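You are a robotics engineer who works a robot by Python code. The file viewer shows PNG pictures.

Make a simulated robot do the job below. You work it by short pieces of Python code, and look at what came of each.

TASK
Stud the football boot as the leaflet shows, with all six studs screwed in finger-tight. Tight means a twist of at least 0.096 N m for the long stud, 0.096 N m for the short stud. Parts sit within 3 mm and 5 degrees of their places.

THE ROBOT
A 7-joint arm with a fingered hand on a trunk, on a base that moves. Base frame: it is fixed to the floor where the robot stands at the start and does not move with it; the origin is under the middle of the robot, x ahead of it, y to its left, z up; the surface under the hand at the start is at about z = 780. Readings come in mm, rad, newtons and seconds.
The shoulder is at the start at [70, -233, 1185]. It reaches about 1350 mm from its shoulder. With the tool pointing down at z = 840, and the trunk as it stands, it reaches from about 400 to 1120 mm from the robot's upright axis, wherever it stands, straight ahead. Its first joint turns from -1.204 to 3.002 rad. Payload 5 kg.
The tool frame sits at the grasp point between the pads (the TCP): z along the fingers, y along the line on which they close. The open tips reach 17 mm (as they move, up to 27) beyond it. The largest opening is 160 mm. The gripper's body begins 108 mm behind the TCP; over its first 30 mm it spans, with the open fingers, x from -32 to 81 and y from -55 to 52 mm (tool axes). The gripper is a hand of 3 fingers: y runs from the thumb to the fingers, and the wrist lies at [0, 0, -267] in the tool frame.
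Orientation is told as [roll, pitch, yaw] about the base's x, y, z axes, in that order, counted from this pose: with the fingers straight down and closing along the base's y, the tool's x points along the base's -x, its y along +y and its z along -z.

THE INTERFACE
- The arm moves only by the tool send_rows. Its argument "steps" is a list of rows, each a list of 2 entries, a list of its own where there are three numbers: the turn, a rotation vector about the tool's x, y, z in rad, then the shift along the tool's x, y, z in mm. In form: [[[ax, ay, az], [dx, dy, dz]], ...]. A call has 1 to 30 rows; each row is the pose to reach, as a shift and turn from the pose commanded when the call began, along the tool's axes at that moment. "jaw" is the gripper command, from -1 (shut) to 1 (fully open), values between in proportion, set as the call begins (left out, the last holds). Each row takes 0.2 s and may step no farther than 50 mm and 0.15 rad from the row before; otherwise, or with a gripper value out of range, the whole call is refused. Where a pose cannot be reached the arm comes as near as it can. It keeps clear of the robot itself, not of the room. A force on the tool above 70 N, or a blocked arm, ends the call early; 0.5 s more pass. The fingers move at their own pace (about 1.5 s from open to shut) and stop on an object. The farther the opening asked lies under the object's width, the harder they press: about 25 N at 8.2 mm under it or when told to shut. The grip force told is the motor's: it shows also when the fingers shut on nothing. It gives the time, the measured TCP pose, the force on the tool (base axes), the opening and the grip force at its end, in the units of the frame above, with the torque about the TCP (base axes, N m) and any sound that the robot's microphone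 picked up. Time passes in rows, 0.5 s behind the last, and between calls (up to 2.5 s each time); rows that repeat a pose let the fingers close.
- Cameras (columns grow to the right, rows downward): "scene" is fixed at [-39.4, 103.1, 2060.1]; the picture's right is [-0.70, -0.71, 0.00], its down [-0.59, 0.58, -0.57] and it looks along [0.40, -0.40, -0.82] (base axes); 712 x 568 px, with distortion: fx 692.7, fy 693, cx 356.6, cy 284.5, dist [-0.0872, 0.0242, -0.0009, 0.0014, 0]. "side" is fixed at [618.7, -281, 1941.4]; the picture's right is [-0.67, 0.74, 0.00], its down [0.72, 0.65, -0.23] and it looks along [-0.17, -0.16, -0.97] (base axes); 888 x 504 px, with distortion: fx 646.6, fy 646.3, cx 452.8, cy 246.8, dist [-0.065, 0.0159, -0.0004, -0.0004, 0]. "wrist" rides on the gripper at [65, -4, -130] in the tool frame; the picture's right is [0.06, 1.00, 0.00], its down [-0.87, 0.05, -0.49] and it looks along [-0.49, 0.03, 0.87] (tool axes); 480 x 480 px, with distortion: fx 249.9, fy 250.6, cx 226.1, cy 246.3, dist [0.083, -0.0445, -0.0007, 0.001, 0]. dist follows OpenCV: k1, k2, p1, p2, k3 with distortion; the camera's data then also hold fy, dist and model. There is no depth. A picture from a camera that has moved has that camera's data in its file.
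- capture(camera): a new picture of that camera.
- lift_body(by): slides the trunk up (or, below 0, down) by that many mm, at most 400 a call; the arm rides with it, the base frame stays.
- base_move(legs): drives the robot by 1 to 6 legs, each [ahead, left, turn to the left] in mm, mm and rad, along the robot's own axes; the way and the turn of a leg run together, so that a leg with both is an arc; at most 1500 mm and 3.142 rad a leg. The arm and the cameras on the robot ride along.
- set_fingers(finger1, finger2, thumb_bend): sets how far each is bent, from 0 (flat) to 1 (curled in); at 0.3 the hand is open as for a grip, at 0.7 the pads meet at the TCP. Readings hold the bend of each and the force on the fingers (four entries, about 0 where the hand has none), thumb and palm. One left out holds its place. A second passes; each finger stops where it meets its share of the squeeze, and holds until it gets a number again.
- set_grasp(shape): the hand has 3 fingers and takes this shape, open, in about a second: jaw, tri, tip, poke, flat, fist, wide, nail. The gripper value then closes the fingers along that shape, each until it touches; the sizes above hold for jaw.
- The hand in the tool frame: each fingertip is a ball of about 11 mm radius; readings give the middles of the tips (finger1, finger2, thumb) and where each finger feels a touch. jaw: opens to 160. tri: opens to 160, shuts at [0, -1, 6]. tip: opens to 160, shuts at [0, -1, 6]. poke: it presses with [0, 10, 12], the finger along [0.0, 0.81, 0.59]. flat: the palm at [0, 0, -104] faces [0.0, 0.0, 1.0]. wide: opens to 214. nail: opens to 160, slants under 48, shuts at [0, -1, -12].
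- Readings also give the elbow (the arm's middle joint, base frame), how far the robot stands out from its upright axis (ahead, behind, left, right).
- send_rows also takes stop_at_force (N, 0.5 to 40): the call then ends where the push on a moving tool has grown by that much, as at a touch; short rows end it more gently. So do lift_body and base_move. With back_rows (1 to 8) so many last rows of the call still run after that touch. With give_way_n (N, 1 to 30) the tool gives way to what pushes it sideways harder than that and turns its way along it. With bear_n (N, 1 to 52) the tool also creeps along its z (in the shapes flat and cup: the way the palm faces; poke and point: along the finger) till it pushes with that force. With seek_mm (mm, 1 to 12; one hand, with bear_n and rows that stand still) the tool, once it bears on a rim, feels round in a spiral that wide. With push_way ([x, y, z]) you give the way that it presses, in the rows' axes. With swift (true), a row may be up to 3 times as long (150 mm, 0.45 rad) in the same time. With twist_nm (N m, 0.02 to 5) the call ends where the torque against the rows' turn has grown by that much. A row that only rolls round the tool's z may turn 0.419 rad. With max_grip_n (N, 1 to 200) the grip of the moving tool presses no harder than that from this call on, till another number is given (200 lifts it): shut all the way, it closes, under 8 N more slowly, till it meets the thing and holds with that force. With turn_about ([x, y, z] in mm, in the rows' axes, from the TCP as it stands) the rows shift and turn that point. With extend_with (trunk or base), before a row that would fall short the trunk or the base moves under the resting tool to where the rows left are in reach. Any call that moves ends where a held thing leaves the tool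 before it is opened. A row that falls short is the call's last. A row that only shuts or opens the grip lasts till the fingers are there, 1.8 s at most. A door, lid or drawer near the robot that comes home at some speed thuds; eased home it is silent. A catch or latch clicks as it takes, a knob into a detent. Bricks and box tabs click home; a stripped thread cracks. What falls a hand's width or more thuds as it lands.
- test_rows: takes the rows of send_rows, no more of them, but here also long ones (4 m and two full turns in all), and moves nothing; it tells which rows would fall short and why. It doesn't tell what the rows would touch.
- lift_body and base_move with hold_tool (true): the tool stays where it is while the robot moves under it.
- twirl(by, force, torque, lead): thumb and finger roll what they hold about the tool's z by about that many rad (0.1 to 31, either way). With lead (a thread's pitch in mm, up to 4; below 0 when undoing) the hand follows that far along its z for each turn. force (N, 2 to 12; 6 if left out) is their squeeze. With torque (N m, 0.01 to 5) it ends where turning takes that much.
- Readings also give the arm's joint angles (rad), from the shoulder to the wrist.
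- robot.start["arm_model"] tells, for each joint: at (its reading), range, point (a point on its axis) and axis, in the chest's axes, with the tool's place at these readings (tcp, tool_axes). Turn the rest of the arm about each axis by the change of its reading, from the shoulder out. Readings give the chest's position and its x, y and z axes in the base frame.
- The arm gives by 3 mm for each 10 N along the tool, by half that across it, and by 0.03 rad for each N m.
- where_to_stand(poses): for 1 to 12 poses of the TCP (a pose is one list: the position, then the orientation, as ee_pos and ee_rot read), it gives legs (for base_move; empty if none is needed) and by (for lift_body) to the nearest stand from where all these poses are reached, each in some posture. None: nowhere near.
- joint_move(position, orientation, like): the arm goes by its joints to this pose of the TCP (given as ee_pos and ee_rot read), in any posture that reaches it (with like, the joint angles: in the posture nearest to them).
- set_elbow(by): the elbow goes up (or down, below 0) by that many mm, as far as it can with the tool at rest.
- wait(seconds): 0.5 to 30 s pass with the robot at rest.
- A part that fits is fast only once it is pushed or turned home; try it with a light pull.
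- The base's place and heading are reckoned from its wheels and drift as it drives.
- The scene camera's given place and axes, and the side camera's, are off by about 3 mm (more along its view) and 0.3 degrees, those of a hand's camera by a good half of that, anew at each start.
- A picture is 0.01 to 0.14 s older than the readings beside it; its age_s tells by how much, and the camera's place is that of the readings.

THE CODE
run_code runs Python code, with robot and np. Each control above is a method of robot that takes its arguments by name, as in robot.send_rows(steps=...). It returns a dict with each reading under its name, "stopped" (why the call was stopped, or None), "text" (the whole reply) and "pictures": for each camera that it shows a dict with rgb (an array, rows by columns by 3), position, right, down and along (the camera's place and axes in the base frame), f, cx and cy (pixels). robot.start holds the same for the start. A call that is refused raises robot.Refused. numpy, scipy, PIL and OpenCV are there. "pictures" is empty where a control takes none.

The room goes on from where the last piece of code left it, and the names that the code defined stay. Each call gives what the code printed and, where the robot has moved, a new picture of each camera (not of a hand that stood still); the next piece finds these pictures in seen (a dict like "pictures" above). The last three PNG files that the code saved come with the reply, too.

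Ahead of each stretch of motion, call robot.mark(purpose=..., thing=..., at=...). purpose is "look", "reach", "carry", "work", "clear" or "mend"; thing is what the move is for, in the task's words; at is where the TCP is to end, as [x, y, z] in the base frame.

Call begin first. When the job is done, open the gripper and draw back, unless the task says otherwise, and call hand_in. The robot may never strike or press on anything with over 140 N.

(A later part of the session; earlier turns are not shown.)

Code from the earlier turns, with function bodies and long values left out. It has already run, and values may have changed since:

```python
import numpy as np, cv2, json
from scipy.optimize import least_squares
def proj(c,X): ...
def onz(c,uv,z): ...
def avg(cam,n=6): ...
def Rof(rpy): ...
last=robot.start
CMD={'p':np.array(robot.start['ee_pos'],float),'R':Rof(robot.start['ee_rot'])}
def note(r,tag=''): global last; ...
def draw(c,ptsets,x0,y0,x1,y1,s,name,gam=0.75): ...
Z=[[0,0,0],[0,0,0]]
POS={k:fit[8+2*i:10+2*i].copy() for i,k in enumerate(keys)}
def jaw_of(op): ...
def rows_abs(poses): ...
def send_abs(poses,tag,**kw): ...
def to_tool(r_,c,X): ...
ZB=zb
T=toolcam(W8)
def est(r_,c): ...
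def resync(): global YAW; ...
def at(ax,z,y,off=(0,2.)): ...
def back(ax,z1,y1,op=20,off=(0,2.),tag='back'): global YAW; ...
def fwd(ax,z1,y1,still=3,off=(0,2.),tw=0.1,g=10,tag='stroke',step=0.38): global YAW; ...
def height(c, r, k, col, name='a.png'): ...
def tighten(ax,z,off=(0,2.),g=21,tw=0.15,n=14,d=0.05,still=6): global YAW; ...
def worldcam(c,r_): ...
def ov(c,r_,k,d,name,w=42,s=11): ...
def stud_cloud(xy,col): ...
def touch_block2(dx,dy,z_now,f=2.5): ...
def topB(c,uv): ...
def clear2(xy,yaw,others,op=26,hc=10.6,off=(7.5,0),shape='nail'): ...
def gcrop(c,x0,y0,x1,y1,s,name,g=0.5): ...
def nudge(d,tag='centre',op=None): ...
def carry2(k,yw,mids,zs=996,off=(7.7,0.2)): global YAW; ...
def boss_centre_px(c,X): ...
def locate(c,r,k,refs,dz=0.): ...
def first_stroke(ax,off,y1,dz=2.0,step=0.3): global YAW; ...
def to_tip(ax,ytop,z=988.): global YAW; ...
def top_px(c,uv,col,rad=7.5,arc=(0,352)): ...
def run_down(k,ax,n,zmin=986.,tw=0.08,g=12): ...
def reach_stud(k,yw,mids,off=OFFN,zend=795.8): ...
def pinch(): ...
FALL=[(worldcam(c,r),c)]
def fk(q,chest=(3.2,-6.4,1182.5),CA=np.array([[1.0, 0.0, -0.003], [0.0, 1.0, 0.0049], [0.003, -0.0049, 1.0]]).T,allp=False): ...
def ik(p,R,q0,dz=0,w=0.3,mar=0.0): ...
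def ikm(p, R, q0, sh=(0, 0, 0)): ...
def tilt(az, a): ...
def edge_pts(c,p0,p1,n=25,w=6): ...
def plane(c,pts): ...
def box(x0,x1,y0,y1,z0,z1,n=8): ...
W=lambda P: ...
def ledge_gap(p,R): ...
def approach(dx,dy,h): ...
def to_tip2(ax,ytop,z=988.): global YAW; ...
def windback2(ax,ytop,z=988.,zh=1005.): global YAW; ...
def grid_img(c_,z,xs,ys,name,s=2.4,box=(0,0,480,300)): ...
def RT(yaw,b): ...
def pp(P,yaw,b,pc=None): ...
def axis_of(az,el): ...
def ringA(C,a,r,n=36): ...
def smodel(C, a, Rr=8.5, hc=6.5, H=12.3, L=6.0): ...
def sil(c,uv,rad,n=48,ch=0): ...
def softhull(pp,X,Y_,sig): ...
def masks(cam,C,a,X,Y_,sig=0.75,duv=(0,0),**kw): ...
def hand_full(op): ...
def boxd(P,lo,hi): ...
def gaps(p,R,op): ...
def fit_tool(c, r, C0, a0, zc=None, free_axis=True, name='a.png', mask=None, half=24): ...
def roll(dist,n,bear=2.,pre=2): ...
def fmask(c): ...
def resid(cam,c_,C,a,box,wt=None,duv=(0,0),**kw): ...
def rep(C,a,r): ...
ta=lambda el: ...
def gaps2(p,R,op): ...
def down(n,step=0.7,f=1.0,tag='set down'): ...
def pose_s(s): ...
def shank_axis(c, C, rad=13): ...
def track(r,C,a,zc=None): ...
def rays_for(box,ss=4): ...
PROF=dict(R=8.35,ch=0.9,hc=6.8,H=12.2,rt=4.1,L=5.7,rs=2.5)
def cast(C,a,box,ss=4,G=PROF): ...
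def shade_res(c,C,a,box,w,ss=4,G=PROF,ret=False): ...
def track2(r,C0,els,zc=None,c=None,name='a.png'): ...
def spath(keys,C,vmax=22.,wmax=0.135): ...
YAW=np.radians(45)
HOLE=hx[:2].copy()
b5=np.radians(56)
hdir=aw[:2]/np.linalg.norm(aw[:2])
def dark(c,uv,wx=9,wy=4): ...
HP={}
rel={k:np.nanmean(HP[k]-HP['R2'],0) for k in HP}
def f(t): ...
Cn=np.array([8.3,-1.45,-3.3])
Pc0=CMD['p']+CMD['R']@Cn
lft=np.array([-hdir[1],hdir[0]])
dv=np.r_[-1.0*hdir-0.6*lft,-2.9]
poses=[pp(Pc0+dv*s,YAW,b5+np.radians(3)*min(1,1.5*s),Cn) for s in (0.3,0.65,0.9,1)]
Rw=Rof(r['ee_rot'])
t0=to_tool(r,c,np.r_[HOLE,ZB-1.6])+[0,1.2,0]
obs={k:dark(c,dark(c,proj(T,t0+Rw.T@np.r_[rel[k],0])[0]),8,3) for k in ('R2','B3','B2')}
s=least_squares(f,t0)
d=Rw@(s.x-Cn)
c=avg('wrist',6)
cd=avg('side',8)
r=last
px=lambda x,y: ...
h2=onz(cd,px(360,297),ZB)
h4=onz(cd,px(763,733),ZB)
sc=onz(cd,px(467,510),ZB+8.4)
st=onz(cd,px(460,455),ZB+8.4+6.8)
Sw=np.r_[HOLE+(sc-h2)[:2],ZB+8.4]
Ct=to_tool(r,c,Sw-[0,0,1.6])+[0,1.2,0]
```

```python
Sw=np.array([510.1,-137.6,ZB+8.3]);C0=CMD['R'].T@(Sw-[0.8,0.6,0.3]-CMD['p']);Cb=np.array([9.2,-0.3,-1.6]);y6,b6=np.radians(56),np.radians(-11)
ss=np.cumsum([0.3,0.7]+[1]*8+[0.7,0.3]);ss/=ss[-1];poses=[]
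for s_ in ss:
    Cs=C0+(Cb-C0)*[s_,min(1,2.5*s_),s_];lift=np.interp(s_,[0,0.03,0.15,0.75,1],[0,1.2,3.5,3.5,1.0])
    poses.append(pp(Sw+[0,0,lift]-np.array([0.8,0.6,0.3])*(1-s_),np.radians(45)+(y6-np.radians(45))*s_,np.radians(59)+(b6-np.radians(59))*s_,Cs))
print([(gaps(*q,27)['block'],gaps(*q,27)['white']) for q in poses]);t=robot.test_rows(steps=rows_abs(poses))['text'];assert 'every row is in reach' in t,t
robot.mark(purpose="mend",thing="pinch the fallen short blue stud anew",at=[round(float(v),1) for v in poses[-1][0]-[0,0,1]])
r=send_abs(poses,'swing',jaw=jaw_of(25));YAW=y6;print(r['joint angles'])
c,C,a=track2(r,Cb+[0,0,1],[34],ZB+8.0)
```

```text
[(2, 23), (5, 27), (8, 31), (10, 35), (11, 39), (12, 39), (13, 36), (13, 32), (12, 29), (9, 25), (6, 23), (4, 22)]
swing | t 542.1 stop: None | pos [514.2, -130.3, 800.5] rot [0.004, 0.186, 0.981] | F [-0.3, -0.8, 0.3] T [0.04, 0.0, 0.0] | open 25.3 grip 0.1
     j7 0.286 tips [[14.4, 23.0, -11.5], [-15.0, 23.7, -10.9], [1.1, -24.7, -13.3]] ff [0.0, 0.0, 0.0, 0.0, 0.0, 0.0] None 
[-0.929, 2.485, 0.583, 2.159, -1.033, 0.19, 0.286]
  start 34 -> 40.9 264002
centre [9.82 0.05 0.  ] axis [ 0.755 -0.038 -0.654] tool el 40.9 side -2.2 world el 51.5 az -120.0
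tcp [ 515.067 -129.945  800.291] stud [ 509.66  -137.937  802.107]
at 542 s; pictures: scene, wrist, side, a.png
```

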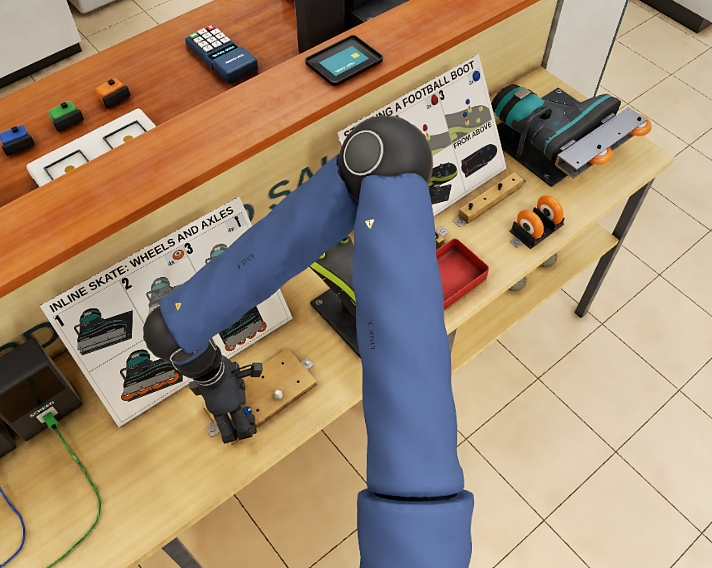

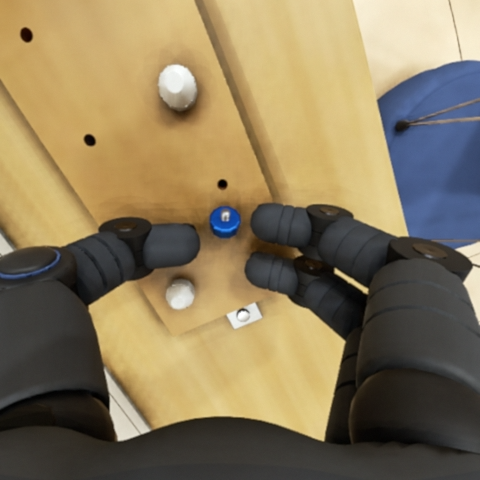

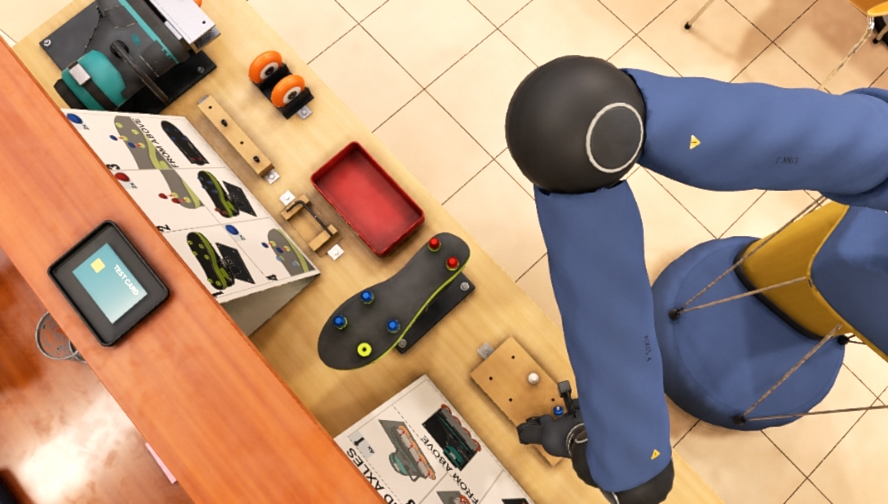

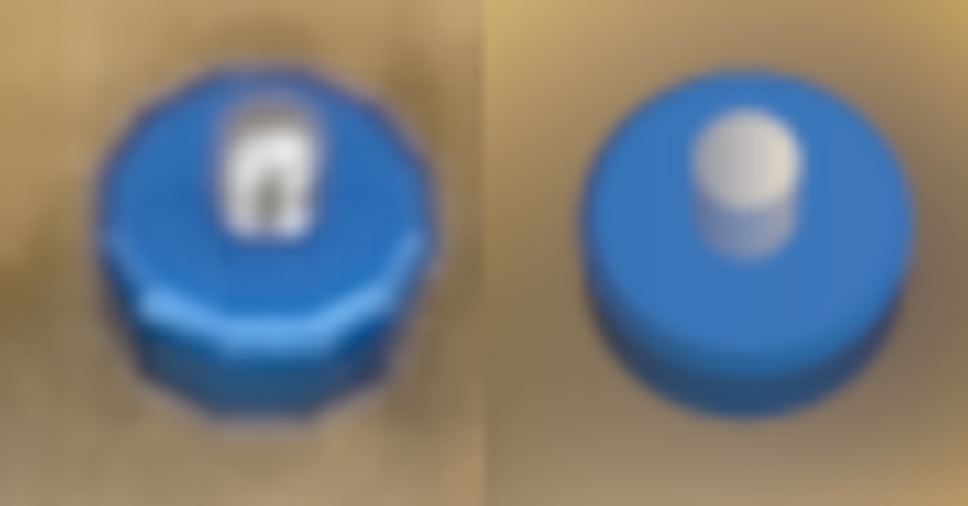

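```python
r=nudge([0.5,0.2,1.4])
c=avg('wrist',6);C,a,e_=fit_tool(c,r,Cb,ta(34),ZB+8.0,half=21,mask=fmask(c),free_axis=False);a,m_=shank_axis(c,C);rep(C,a,r);print(est(r,c),proj(T,C),proj(T,[9.14,-0.3,-1.46]))
if np.linalg.norm(C-[9.2,-0.3,-1.5])<1.1:
    r=note(robot.send_rows(steps=[Z]*5,jaw=-1,max_grip_n=5),'close');print(r['fingertips'],r['finger forces'],r.get('touch'))
    c,C,a=track2(r,C,[26,33],ZB+8.0)
```

```text
centre | t 542.9 stop: None | pos [514.2, -128.5, 800.3] rot [0.001, 0.188, 0.979] | F [-0.8, -0.1, 0.3] T [0.03, 0.02, 0.03] | open 25.3 grip 0.2
centre [ 9.35 -0.37  0.07] axis [ 0.828 -0.011 -0.561] tool el 34.1 side -0.6 world el 44.9 az -122.9
[ 514.586 -128.81   800.432] [[223.388 222.157]] [[223.475 223.654]]
at 543 s; pictures: scene, wrist, side, a.png
```

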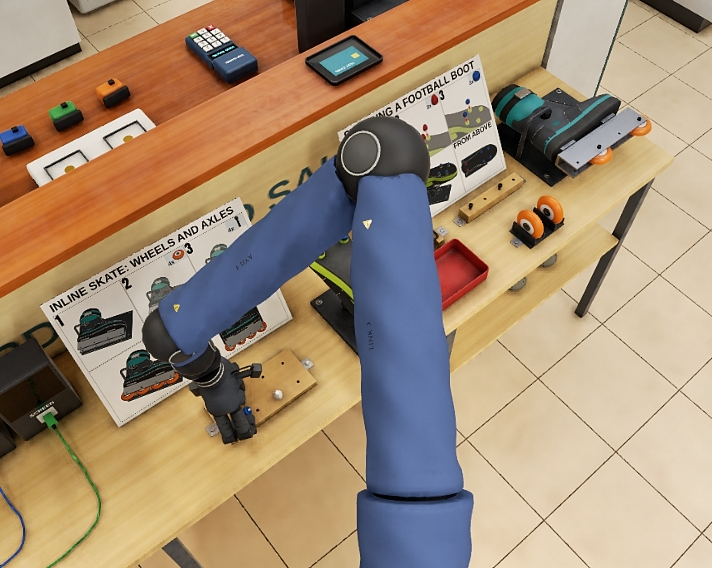

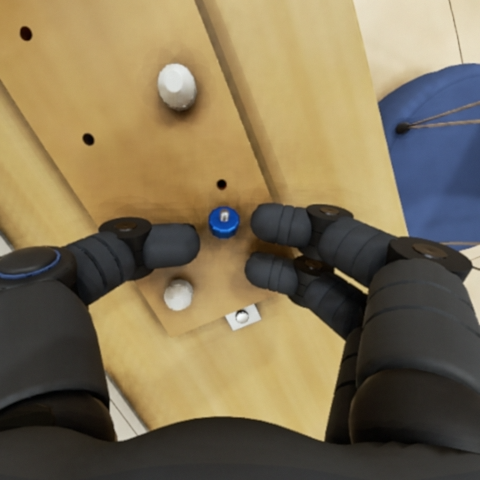

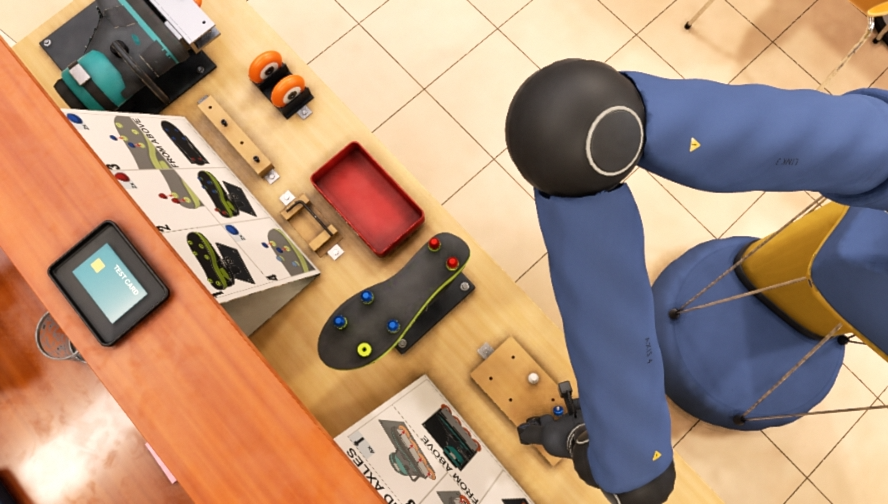

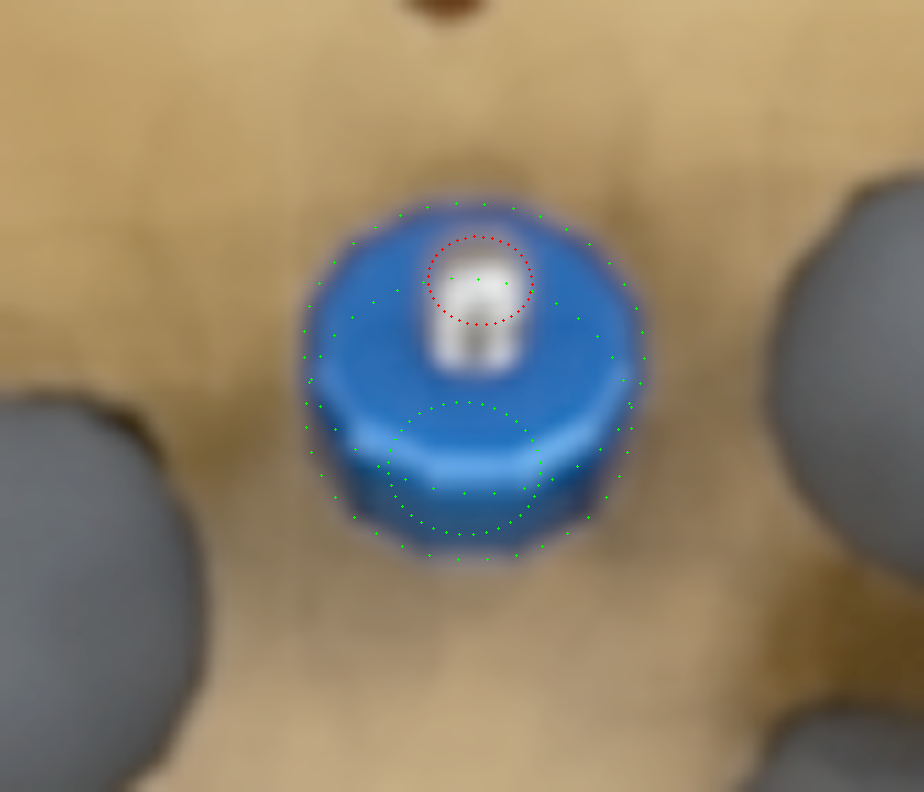

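```python
def hole_in_tool(c,r,keys,wx=9,wy=9,t0=None):
    Rw=Rof(r['ee_rot']);t0=to_tool(r,c,np.r_[HOLE,ZB]) if t0 is None else t0
    ob={k:dark(c,dark(c,proj(T,t0+Rw.T@np.r_[rel[k],0])[0],wx+2,wy+2),wx,wy) for k in keys}
    s=least_squares(lambda t:np.concatenate([proj(T,t+Rw.T@np.r_[rel[k],0])[0]-ob[k] for k in ob]),t0);return s.x,s.fun
cw_,c_=FALL[4]
for k in ('R1','B1'):
    u=dark(c_,dark(c_,proj(cw_,np.r_[POS[k],ZB])[0],6,6),5,5);rel[k]=onz(cw_,u,ZB)[:2]-HP['R2'][1]
ht,res=hole_in_tool(c,r,('R2','B2','R1'));Rw=Rof(r['ee_rot']);zb_=(est(r,c)+Rw@ht)[2];print(ht,res.round(2),'block top reads',zb_)
C,a,e_=fit_tool(c,r,C,a,zb_+8.3,half=21,mask=fmask(c),free_axis=False,name=None);print(C)
d=C-[9.2,-0.3,-1.5];print(d)
```

```text
[26.923 -2.863 13.347] [-0.08 -0.08  0.24  0.08 -0.16 -0.02] block top reads 792.3499198490846
[ 8.764 -0.295  1.446]
[-0.436  0.005  2.946]
at 543 s; pictures: none, as the robot has not moved
```

```python
r=nudge([0.1,0.0,1.3])
c=avg('wrist',6);ht,res=hole_in_tool(c,r,('R2','B2','R1'));zb_=(est(r,c)+Rof(r['ee_rot'])@ht)[2]+1.7;print(zb_)
C,a,e_=fit_tool(c,r,Cb,ta(34),zb_+8.1,half=21,mask=fmask(c),free_axis=False);a,m_=shank_axis(c,C);rep(C,a,r);print(est(r,c),proj(T,C))
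if np.linalg.norm(C-[9.2,-0.3,-1.5])<1.2:
    r=note(robot.send_rows(steps=[Z]*5,jaw=-1,max_grip_n=5),'close');print(r['fingertips'],r['finger forces'],r.get('touch'))
    c,C,a=track2(r,C,[26,33],None)
```

```text
centre | t 543.8 stop: None | pos [514.5, -132.3, 798.8] rot [0.003, 0.188, 0.979] | F [-0.1, -0.2, -0.7] T [-0.03, 0.02, 0.0] | open 25.3 grip 0.1
793.0852619786443
centre [ 8.43 -0.06 -1.  ] axis [ 0.843 -0.009 -0.538] tool el 32.6 side -0.5 world el 43.3 az -123.0
[ 514.59  -130.931  798.627] [[223.832 224.505]]
close | t 545.5 stop: None | pos [514.5, -132.2, 798.8] rot [0.003, 0.188, 0.979] | F [0.5, -0.2, 1.1] T [0.02, -0.02, -0.02] | open 6.3 grip 4.7
[[14.8, 14.3, -10.8], [-14.9, 9.0, -12.6], [0.3, -16.4, -13.0]] [3.8, 0.0, 0.1, 0.0, 3.5, 0.0] [[9.2, 8.2, -5.5], None, [7.3, -9.3, -1.4]]
  start 26 -> 31.0 184332
  start 33 -> 31.1 184518
centre [ 9.32 -0.63 -1.  ] axis [ 0.856 -0.038 -0.515] tool el 31.0 side -2.2 world el 41.8 az -120.9
tcp [ 514.634 -130.84   798.624] stud [ 510.156 -138.642  801.348]
at 546 s; pictures: scene, wrist, side, a.png
```

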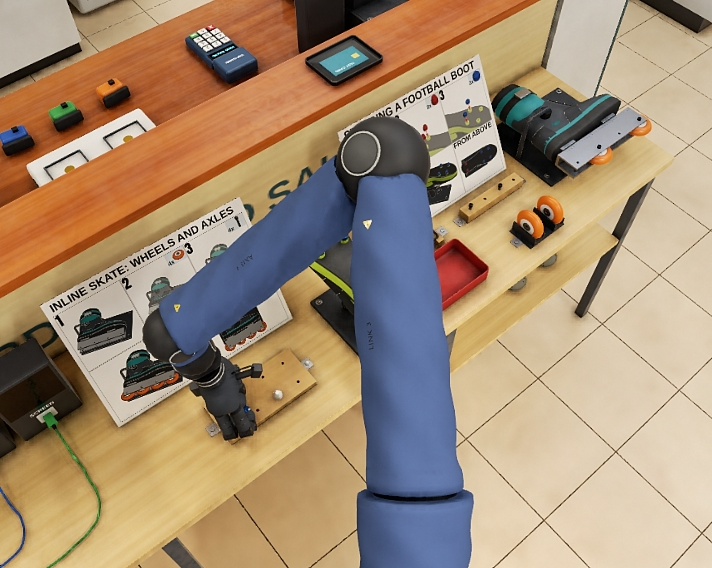

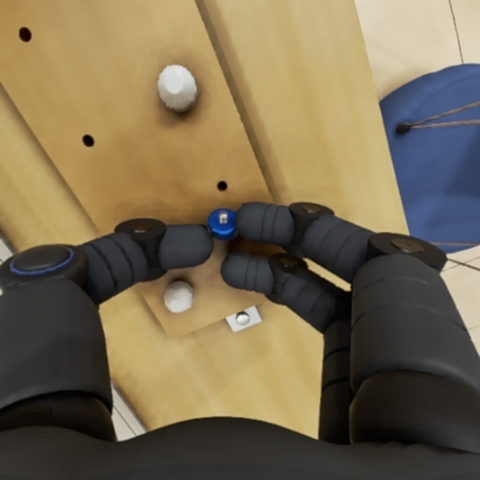

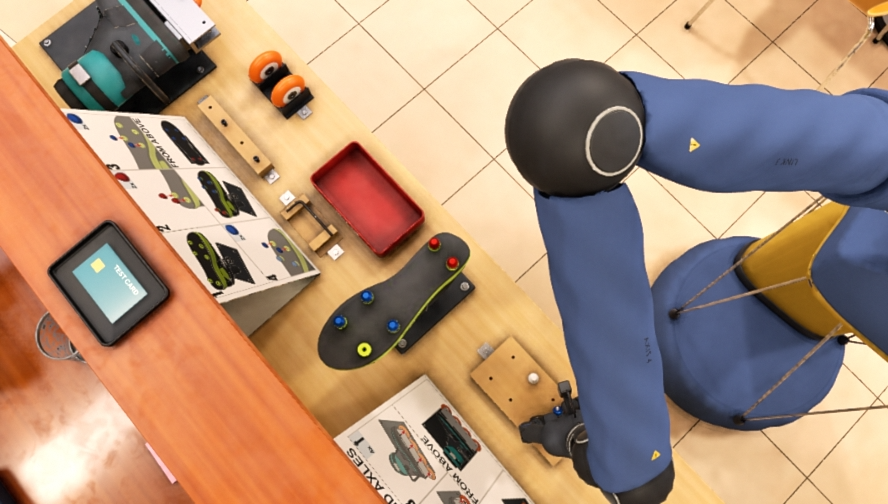

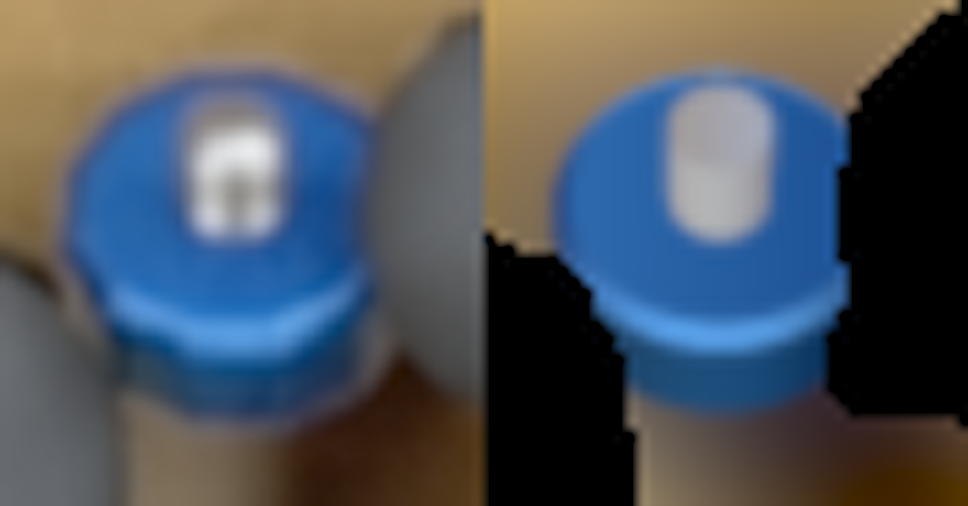

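```python
resync();C=np.array([9.2,-0.5,-1.5]);Pc0=CMD['p']+CMD['R']@C;print(Pc0);zc0=Pc0[2];y7=50
S2=np.array([527,-130,zc0+0.9])
poses=spath([[0,*Pc0,56,-11],[0.15,Pc0[0]+1,Pc0[1]+0.5,zc0+3,55.5,-8],[0.75,S2[0]-1,S2[1]-0.5,zc0+4,51,21],[1,*S2,y7,25]],C,wmax=0.12)
print([(gaps(*q,17)['block'],gaps(*q,17)['white']) for q in poses]);t=robot.test_rows(steps=rows_abs(poses))['text'];assert 'every row is in reach' in t,t
robot.mark(purpose="mend",thing="pivot the fallen short blue stud between the nails",at=[round(float(v),1) for v in poses[-1][0]])
r=send_abs(poses,'tilt');YAW=np.radians(y7)
def drag(C,b0,b1,dist,n,bear=2.3,pre=2,dz=0.):
    Pc=CMD['p']+CMD['R']@C;hd=np.array([np.cos(YAW+np.pi),np.sin(YAW+np.pi),0]);dn=CMD['R'].T@[0,0,-1.]
    ps=[pp(Pc+hd*dist*(i+1)/(n+pre)+[0,0,dz*(i+1)/(n+pre)],YAW,np.radians(b0+(b1-b0)*max(0,i+1-pre)/n),C) for i in range(n+pre)]
    t=robot.test_rows(steps=rows_abs(ps))['text'];assert 'every row is in reach' in t,t
    print('white gap',min(gaps(*q,17)['white'] for q in ps))
    r=note(robot.send_rows(steps=rows_abs(ps),bear_n=bear,push_way=[float(v) for v in dn]),'drag');print(r['fingertips'],r['finger forces'],r.get('touch'));return r
r=drag(C,25,8,13,8,pre=3)
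c,C,a=track2(r,C,[8,20],None)
```

```text
commanded [ 513.997 -130.999  797.571] [-0.     0.192  0.978] 0.26 14 measured [514.5, -132.2, 798.8] [0.003, 0.188, 0.979]
[ 509.524 -138.53   800.798]
[(5, 24), (8, 23), (9, 22), (10, 21), (9, 20), (8, 19), (7, 19), (4, 18)]
tilt | t 547.4 stop: None | pos [533.6, -123.3, 804.0] rot [0.005, -0.433, 0.869] | F [-0.1, 0.8, -0.5] T [-0.02, 0.0, 0.02] | open 6.1 grip 4.9
     j7 0.075 tips [[14.8, 14.3, -10.8], [-14.9, 8.3, -13.7], [0.3, -16.4, -13.0]] ff [3.6, 0.1, 0.0, 0.1, 3.5, 0.0] [[10.0, 7.6, -5.1], None, [6.9, -10.1, -1.3]] 
white gap 19
drag | t 550.1 stop: None | pos [525.2, -131.4, 801.0] rot [0.006, -0.143, 0.872] | F [0.7, -0.4, 1.3] T [0.01, -0.01, -0.01] | open 5.9 grip 4.8
[[15.0, 14.0, -12.1], [-14.9, 8.3, -13.7], [0.2, -18.2, -12.9]] [4.0, 0.0, 0.0, 0.0, 5.0, 0.0] [[9.1, 7.2, -4.0], None, [5.3, -10.4, -2.3]]
  start 8 -> 11.9 165605
  start 20 -> 12.6 165797
centre [ 8.69 -1.1  -1.5 ] axis [ 0.971 -0.121 -0.205] tool el 11.9 side -6.9 world el 3.7 az -123.0
tcp [ 525.832 -131.715  801.058] stud [ 521.011 -139.179  801.297]
at 550 s; pictures: scene, wrist, side, a.png
```

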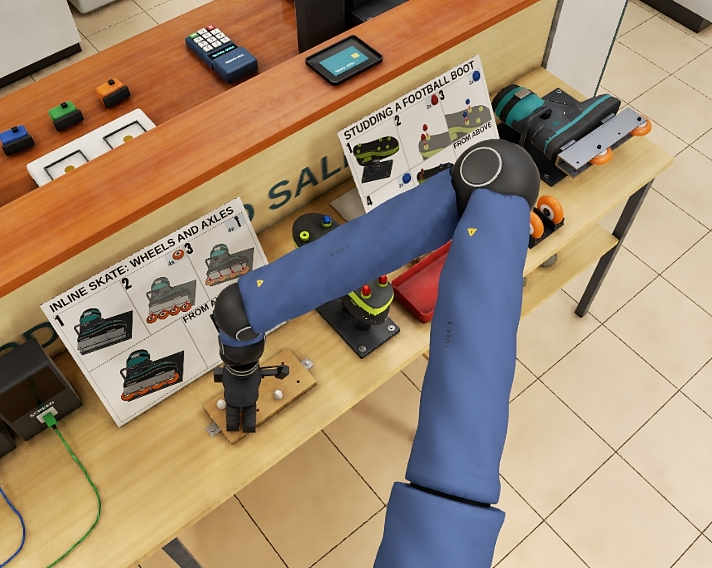

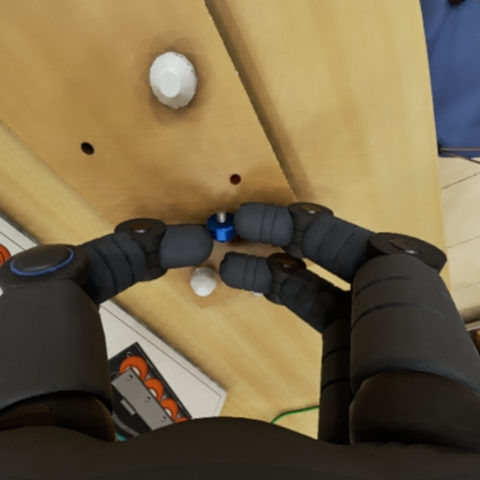

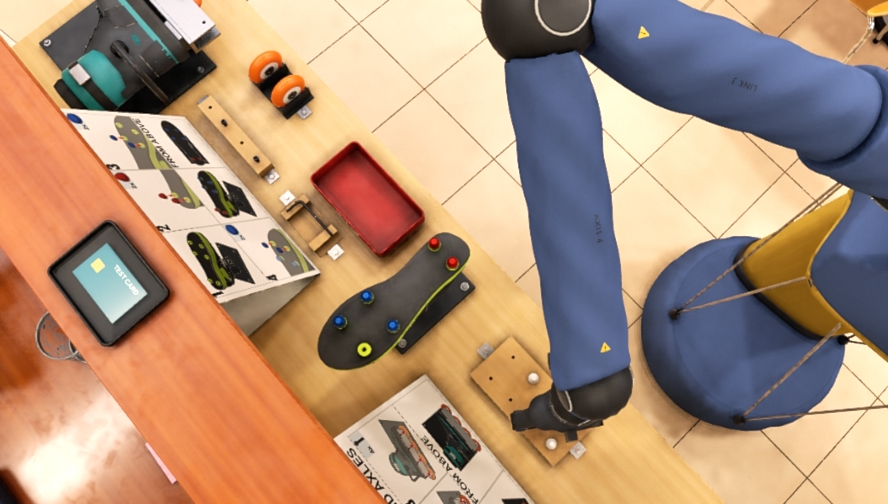

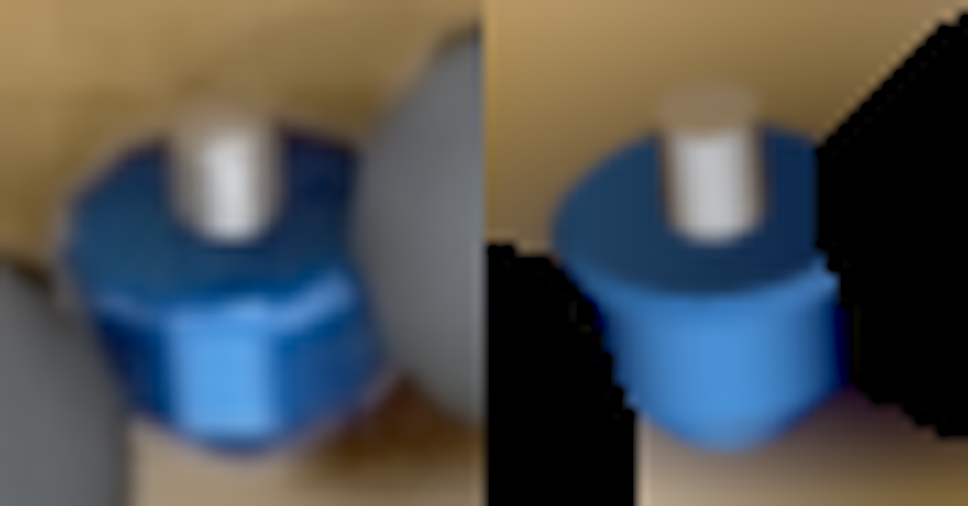

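```python
resync()
r=drag(C,8,-10,12,9,pre=0)
c,C,a=track2(r,C,[-8,5],None);print(r['joint angles'])
```

```text
commanded [ 524.682 -133.089  799.722] [ 0.001 -0.141  0.873] 0.28 14 measured [525.2, -131.4, 801.0] [0.006, -0.143, 0.872]
white gap 26
drag | t 552.3 stop: None | pos [516.2, -142.4, 798.1] rot [0.006, 0.174, 0.871] | F [0.2, -0.4, 1.1] T [0.02, 0.0, 0.01] | open 5.9 grip 2.8
[[14.9, 15.0, -10.6], [-15.2, 9.6, -12.9], [0.4, -17.3, -12.9]] [3.4, 0.0, 0.1, 0.0, 3.1, 0.0] [[12.1, 6.7, -4.6], None, [4.6, -8.3, -5.0]]
  start -8 -> -5.3 161801
  start 5 -> -5.2 162077
centre [ 8.25 -0.24 -1.5 ] axis [ 0.98  -0.177  0.091] tool el -5.3 side -10.2 world el 4.6 az -119.9
tcp [ 516.988 -142.234  798.011] stud [ 512.114 -148.41   800.914]
[-0.925, 2.454, 0.567, 2.143, -1.025, 0.199, 0.351]
at 552 s; pictures: scene, wrist, side, a.png
```

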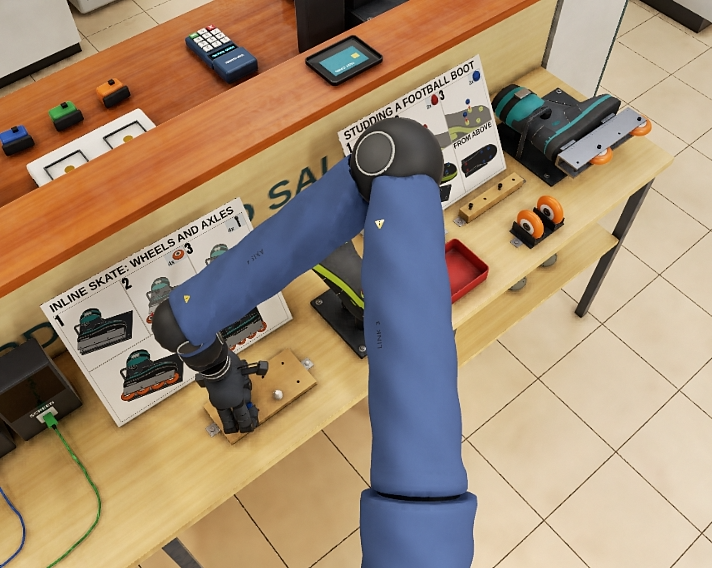

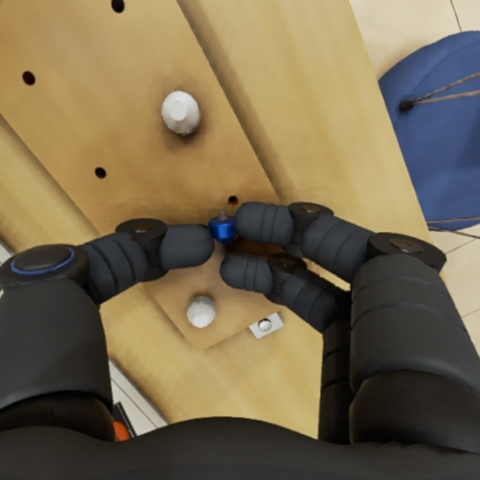

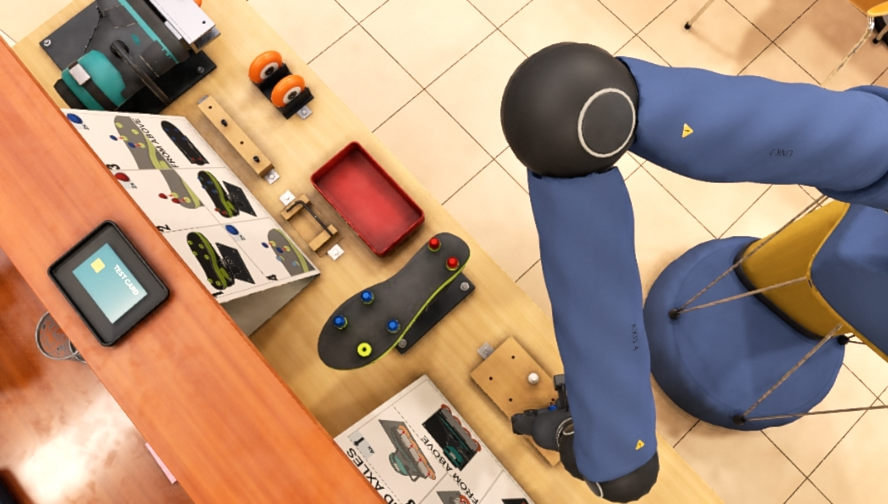

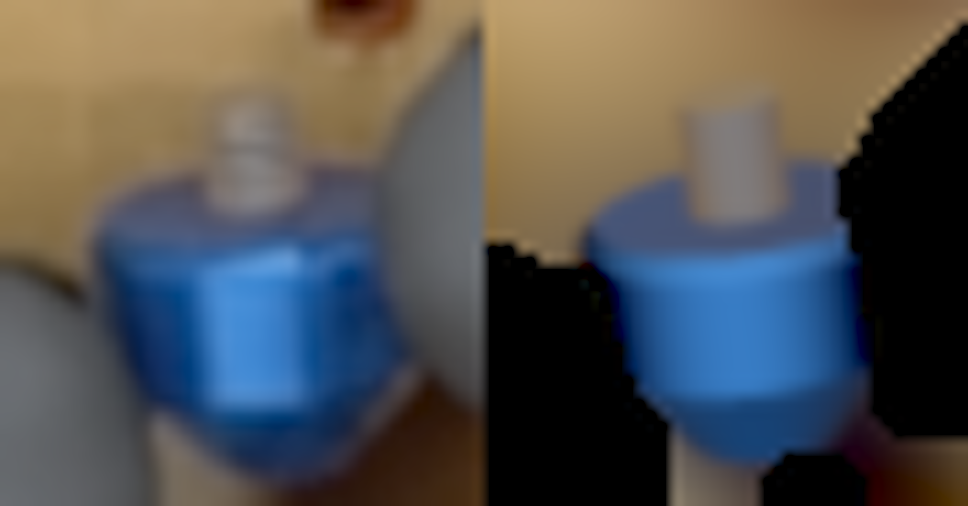

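```python
PROF.update(hc=7.7,H=13.0)
c,C,a=track2(r,np.array([8.5,-0.3,-2.0]),[-8],None,c=c,name=None)
resync();Pc0=CMD['p']+CMD['R']@C;print(Pc0);zc0=Pc0[2]
S2=np.array([529,-129,zc0+1.4])
poses=spath([[0,*Pc0,50,-10],[0.12,Pc0[0]+0.5,Pc0[1]+0.5,zc0+3.5,50,-7],[0.75,S2[0]-1,S2[1]-1,zc0+5,50,28],[1,*S2,50,33]],C,wmax=0.12)
print([(gaps(*q,17)['block'],gaps(*q,17)['white']) for q in poses]);t=robot.test_rows(steps=rows_abs(poses))['text'];assert 'every row is in reach' in t,t
r=send_abs(poses,'tilt')
r=drag(C,33,13,14,9,pre=3)
c,C,a=track2(r,C,[-18,-32],None)
```

```text
start -8 -> -6.2 131954
centre [ 8.67 -0.15 -2.  ] axis [ 0.973 -0.205  0.105] tool el -6.2 side -11.8 world el 3.6 az -118.3
tcp [ 516.988 -142.234  798.011] stud [ 511.833 -148.609  801.481]
commanded [ 516.562 -142.72   797.51 ] [0.001 0.175 0.873] 0.25 14 measured [516.2, -142.4, 798.1] [0.006, 0.174, 0.871]
[ 511.417 -149.097  800.99 ]
[(6, 31), (8, 30), (10, 29), (10, 28), (9, 25), (8, 22), (7, 20), (6, 20), (3, 18)]
tilt | t 554.7 stop: None | pos [535.3, -122.9, 805.0] rot [0.003, -0.576, 0.871] | F [0.1, -1.0, -0.2] T [-0.01, 0.02, 0.0] | open 5.4 grip 2.5
     j7 -0.038 tips [[15.3, 14.6, -10.8], [-14.5, 8.9, -12.3], [0.8, -17.3, -12.0]] ff [3.4, 0.1, 0.0, 0.1, 2.9, 0.0] [[10.5, 6.7, -2.7], None, [4.8, -8.5, -6.1]] 
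white gap 19
drag | t 557.5 stop: None | pos [525.4, -133.8, 800.3] rot [0.002, -0.231, 0.872] | F [-0.3, 0.2, 1.3] T [0.01, 0.01, -0.02] | open 5.2 grip 2.8
[[14.8, 13.9, -11.9], [-14.5, 8.9, -12.3], [0.0, -16.8, -13.2]] [3.4, 0.0, 0.0, 0.1, 3.5, 0.1] [[11.4, 8.6, -3.4], None, [4.3, -8.9, -4.6]]
  start -18 -> -23.6 114810
  start -32 -> -25.6 114680
centre [ 7.91 -0.42 -2.  ] axis [ 0.881 -0.215  0.421] tool el -25.6 side -12.4 world el -37.8 az -114.3
tcp [ 526.052 -133.389  800.27 ] stud [ 521.13  -139.904  800.405]
at 558 s; pictures: scene, wrist, side, a.png
```

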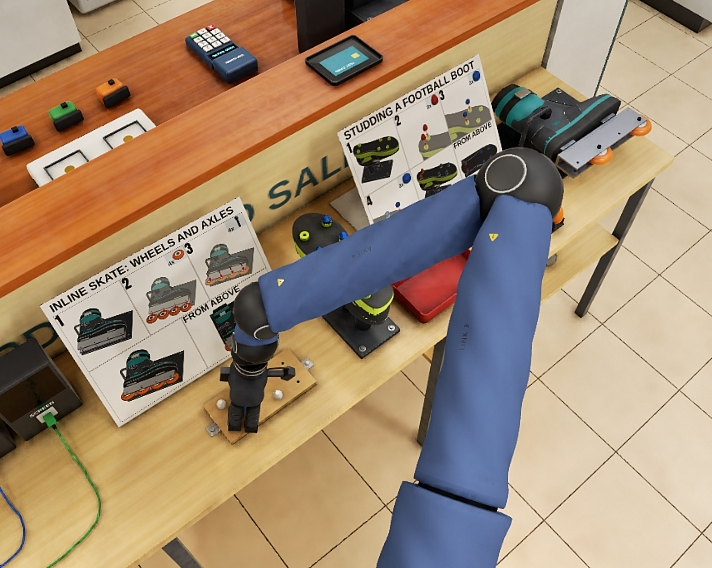

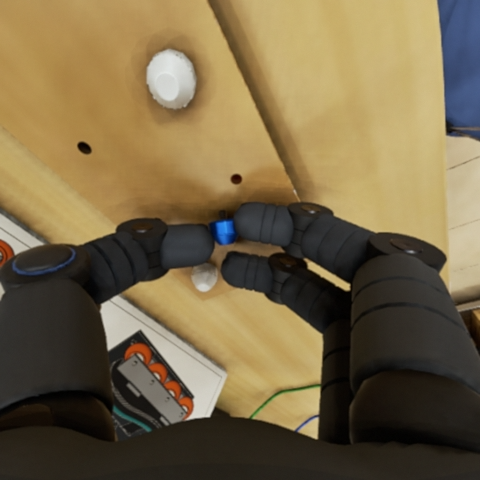

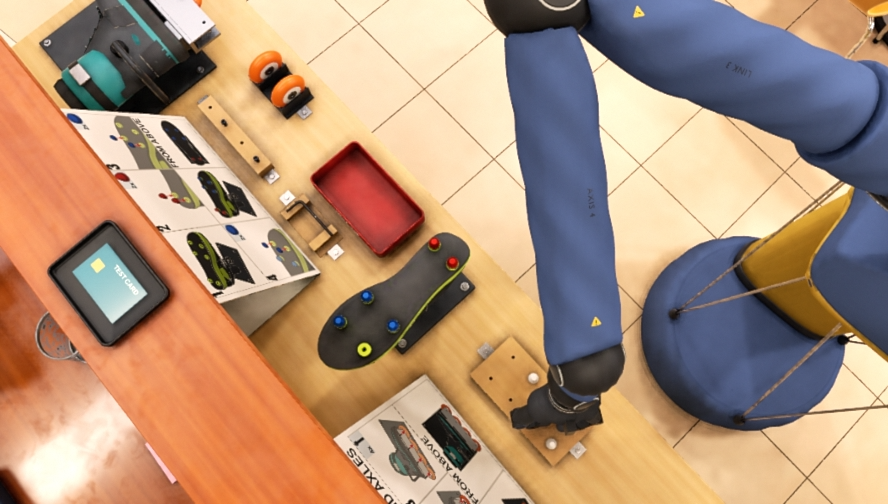

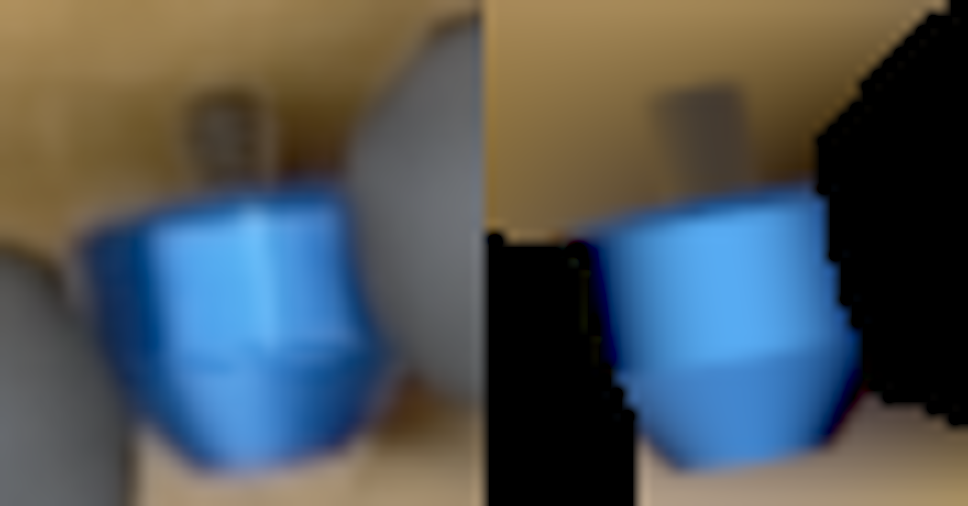

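```python
resync()
r=drag(C,13,-10,12,10,pre=0)
c,C,a=track2(r,C,[-42,-54],None);print(r['joint angles'])
```

```text
commanded [ 525.55  -133.236  799.619] [-0.001 -0.226  0.875] 0.27 14 measured [525.4, -133.8, 800.3] [0.002, -0.231, 0.872]
white gap 26
drag | t 560.0 stop: None | pos [518.1, -142.7, 798.0] rot [0.002, 0.172, 0.871] | F [-0.1, 0.5, 0.3] T [0.01, 0.04, 0.03] | open 5.2 grip 2.4
[[14.0, 15.2, -11.2], [-14.5, 8.9, -12.3], [0.0, -16.8, -13.2]] [4.0, 0.1, 0.0, 0.1, 3.2, 0.1] [[9.6, 8.2, -3.8], None, [3.9, -7.9, -5.6]]
  start -42 -> -35.5 117162
  start -54 -> -70.6 179898
centre [ 7.03  0.94 -2.  ] axis [ 0.806 -0.142  0.575] tool el -35.5 side -8.1 world el -25.4 az -121.1
tcp [ 518.126 -143.264  797.69 ] stud [ 513.171 -147.694  800.865]
[-0.911, 2.47, 0.543, 2.143, -1.002, 0.202, 0.356]
at 560 s; pictures: scene, wrist, side, a.png
```

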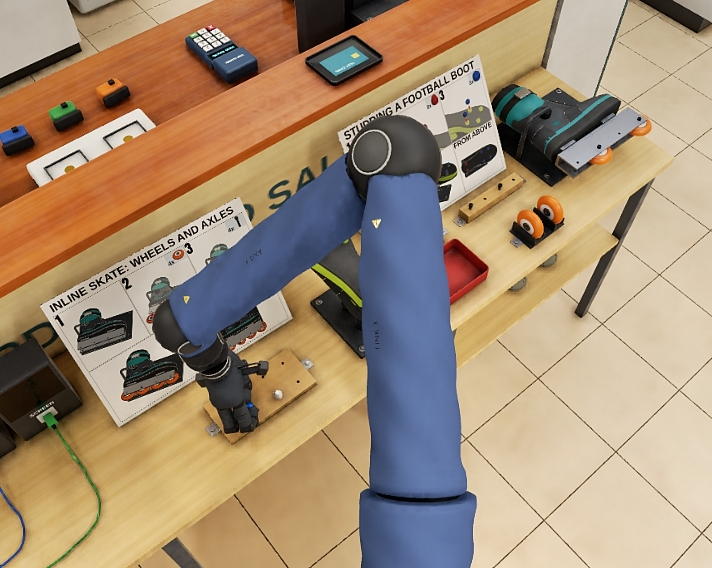

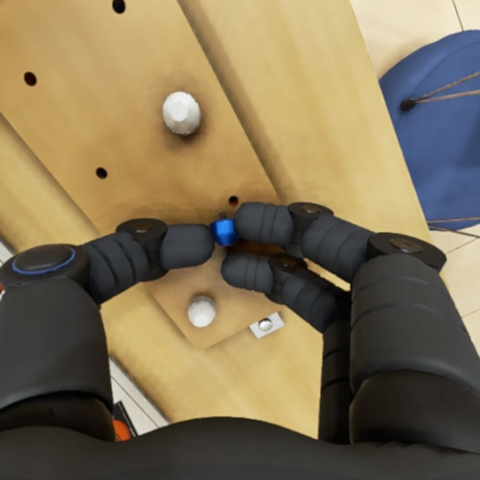

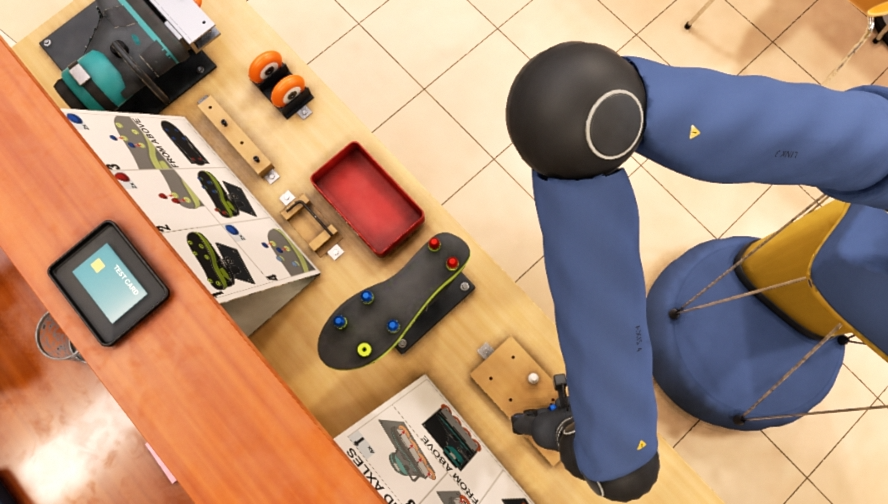

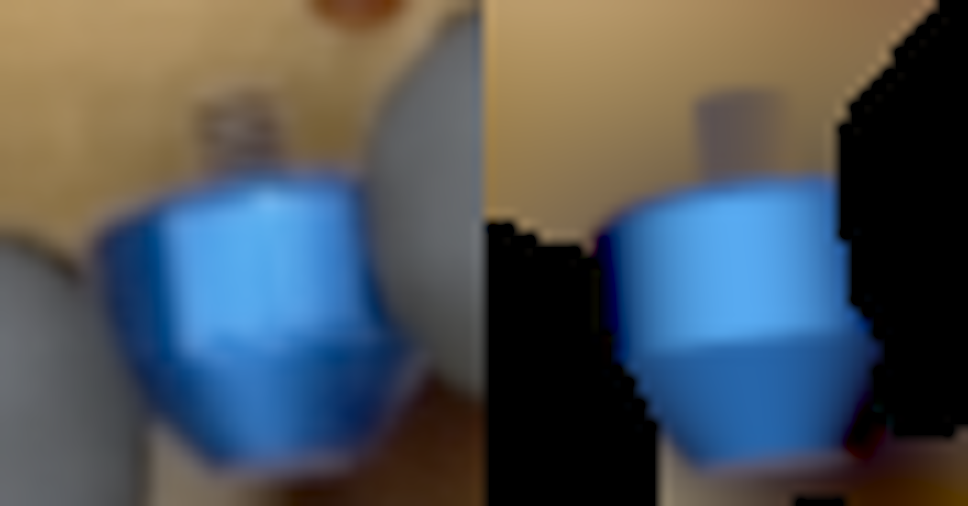

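```python
C=np.array([7.4,0.8,-2.8]);resync();Pc0=CMD['p']+CMD['R']@C;print(Pc0);zc0=Pc0[2]
S2=np.array([527,-131,zc0+0.3])
poses=spath([[0,*Pc0,50,-10],[0.2,Pc0[0]+0.5,Pc0[1]+0.5,zc0+3,50,-8],[0.75,S2[0]-1,S2[1]-1,zc0+3.5,50,4],[1,*S2,50,7]],C,vmax=12,wmax=0.1)
t=robot.test_rows(steps=rows_abs(poses))['text'];assert 'every row is in reach' in t,t
r=send_abs(poses,'tilt')
r=drag(C,7,-9,20,12,pre=4,bear=3.0,dz=-0.3)
c,C,a=track2(r,C,[-38,-48],None)
```

```text
commanded [ 517.595 -142.717  797.239] [0.    0.175 0.874] 0.25 14 measured [518.1, -142.7, 798.0] [0.002, 0.172, 0.871]
[ 512.617 -147.421  801.281]
tilt | t 561.4 stop: None | pos [531.9, -126.1, 800.6] rot [-0.003, -0.124, 0.871] | F [0.7, -0.1, -0.6] T [0.02, 0.02, -0.05] | open 5.3 grip 3.4
     j7 0.278 tips [[14.9, 14.1, -11.5], [-14.5, 8.9, -12.3], [0.0, -16.8, -13.2]] ff [3.5, 0.1, 0.0, 0.0, 2.9, 0.1] [[9.4, 8.1, -3.6], None, [3.7, -8.6, -5.8]] 
white gap 16
drag | t 565.0 stop: None | pos [519.4, -140.7, 795.6] rot [0.006, 0.152, 0.871] | F [0.3, 1.5, 1.9] T [0.01, 0.02, 0.01] | open 3.7 grip 4.8
[[14.4, 11.4, -11.7], [-15.1, 9.2, -12.5], [0.5, -15.2, -13.5]] [2.6, 1.7, 0.0, 0.0, 3.4, 0.0] [[7.9, 7.0, -9.2], [-6.7, 5.3, -11.8], [0.6, -5.7, -10.9]]
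  start -38 -> -36.4 139324
  start -48 -> -63.5 152928
centre [ 6.36  0.63 -2.8 ] axis [0.788 0.203 0.581] tool el -36.4 side 11.7 world el -27.0 az -143.5
tcp [ 520.189 -140.835  795.763] stud [ 515.943 -144.925  799.498]
at 565 s; pictures: scene, wrist, side, a.png
```

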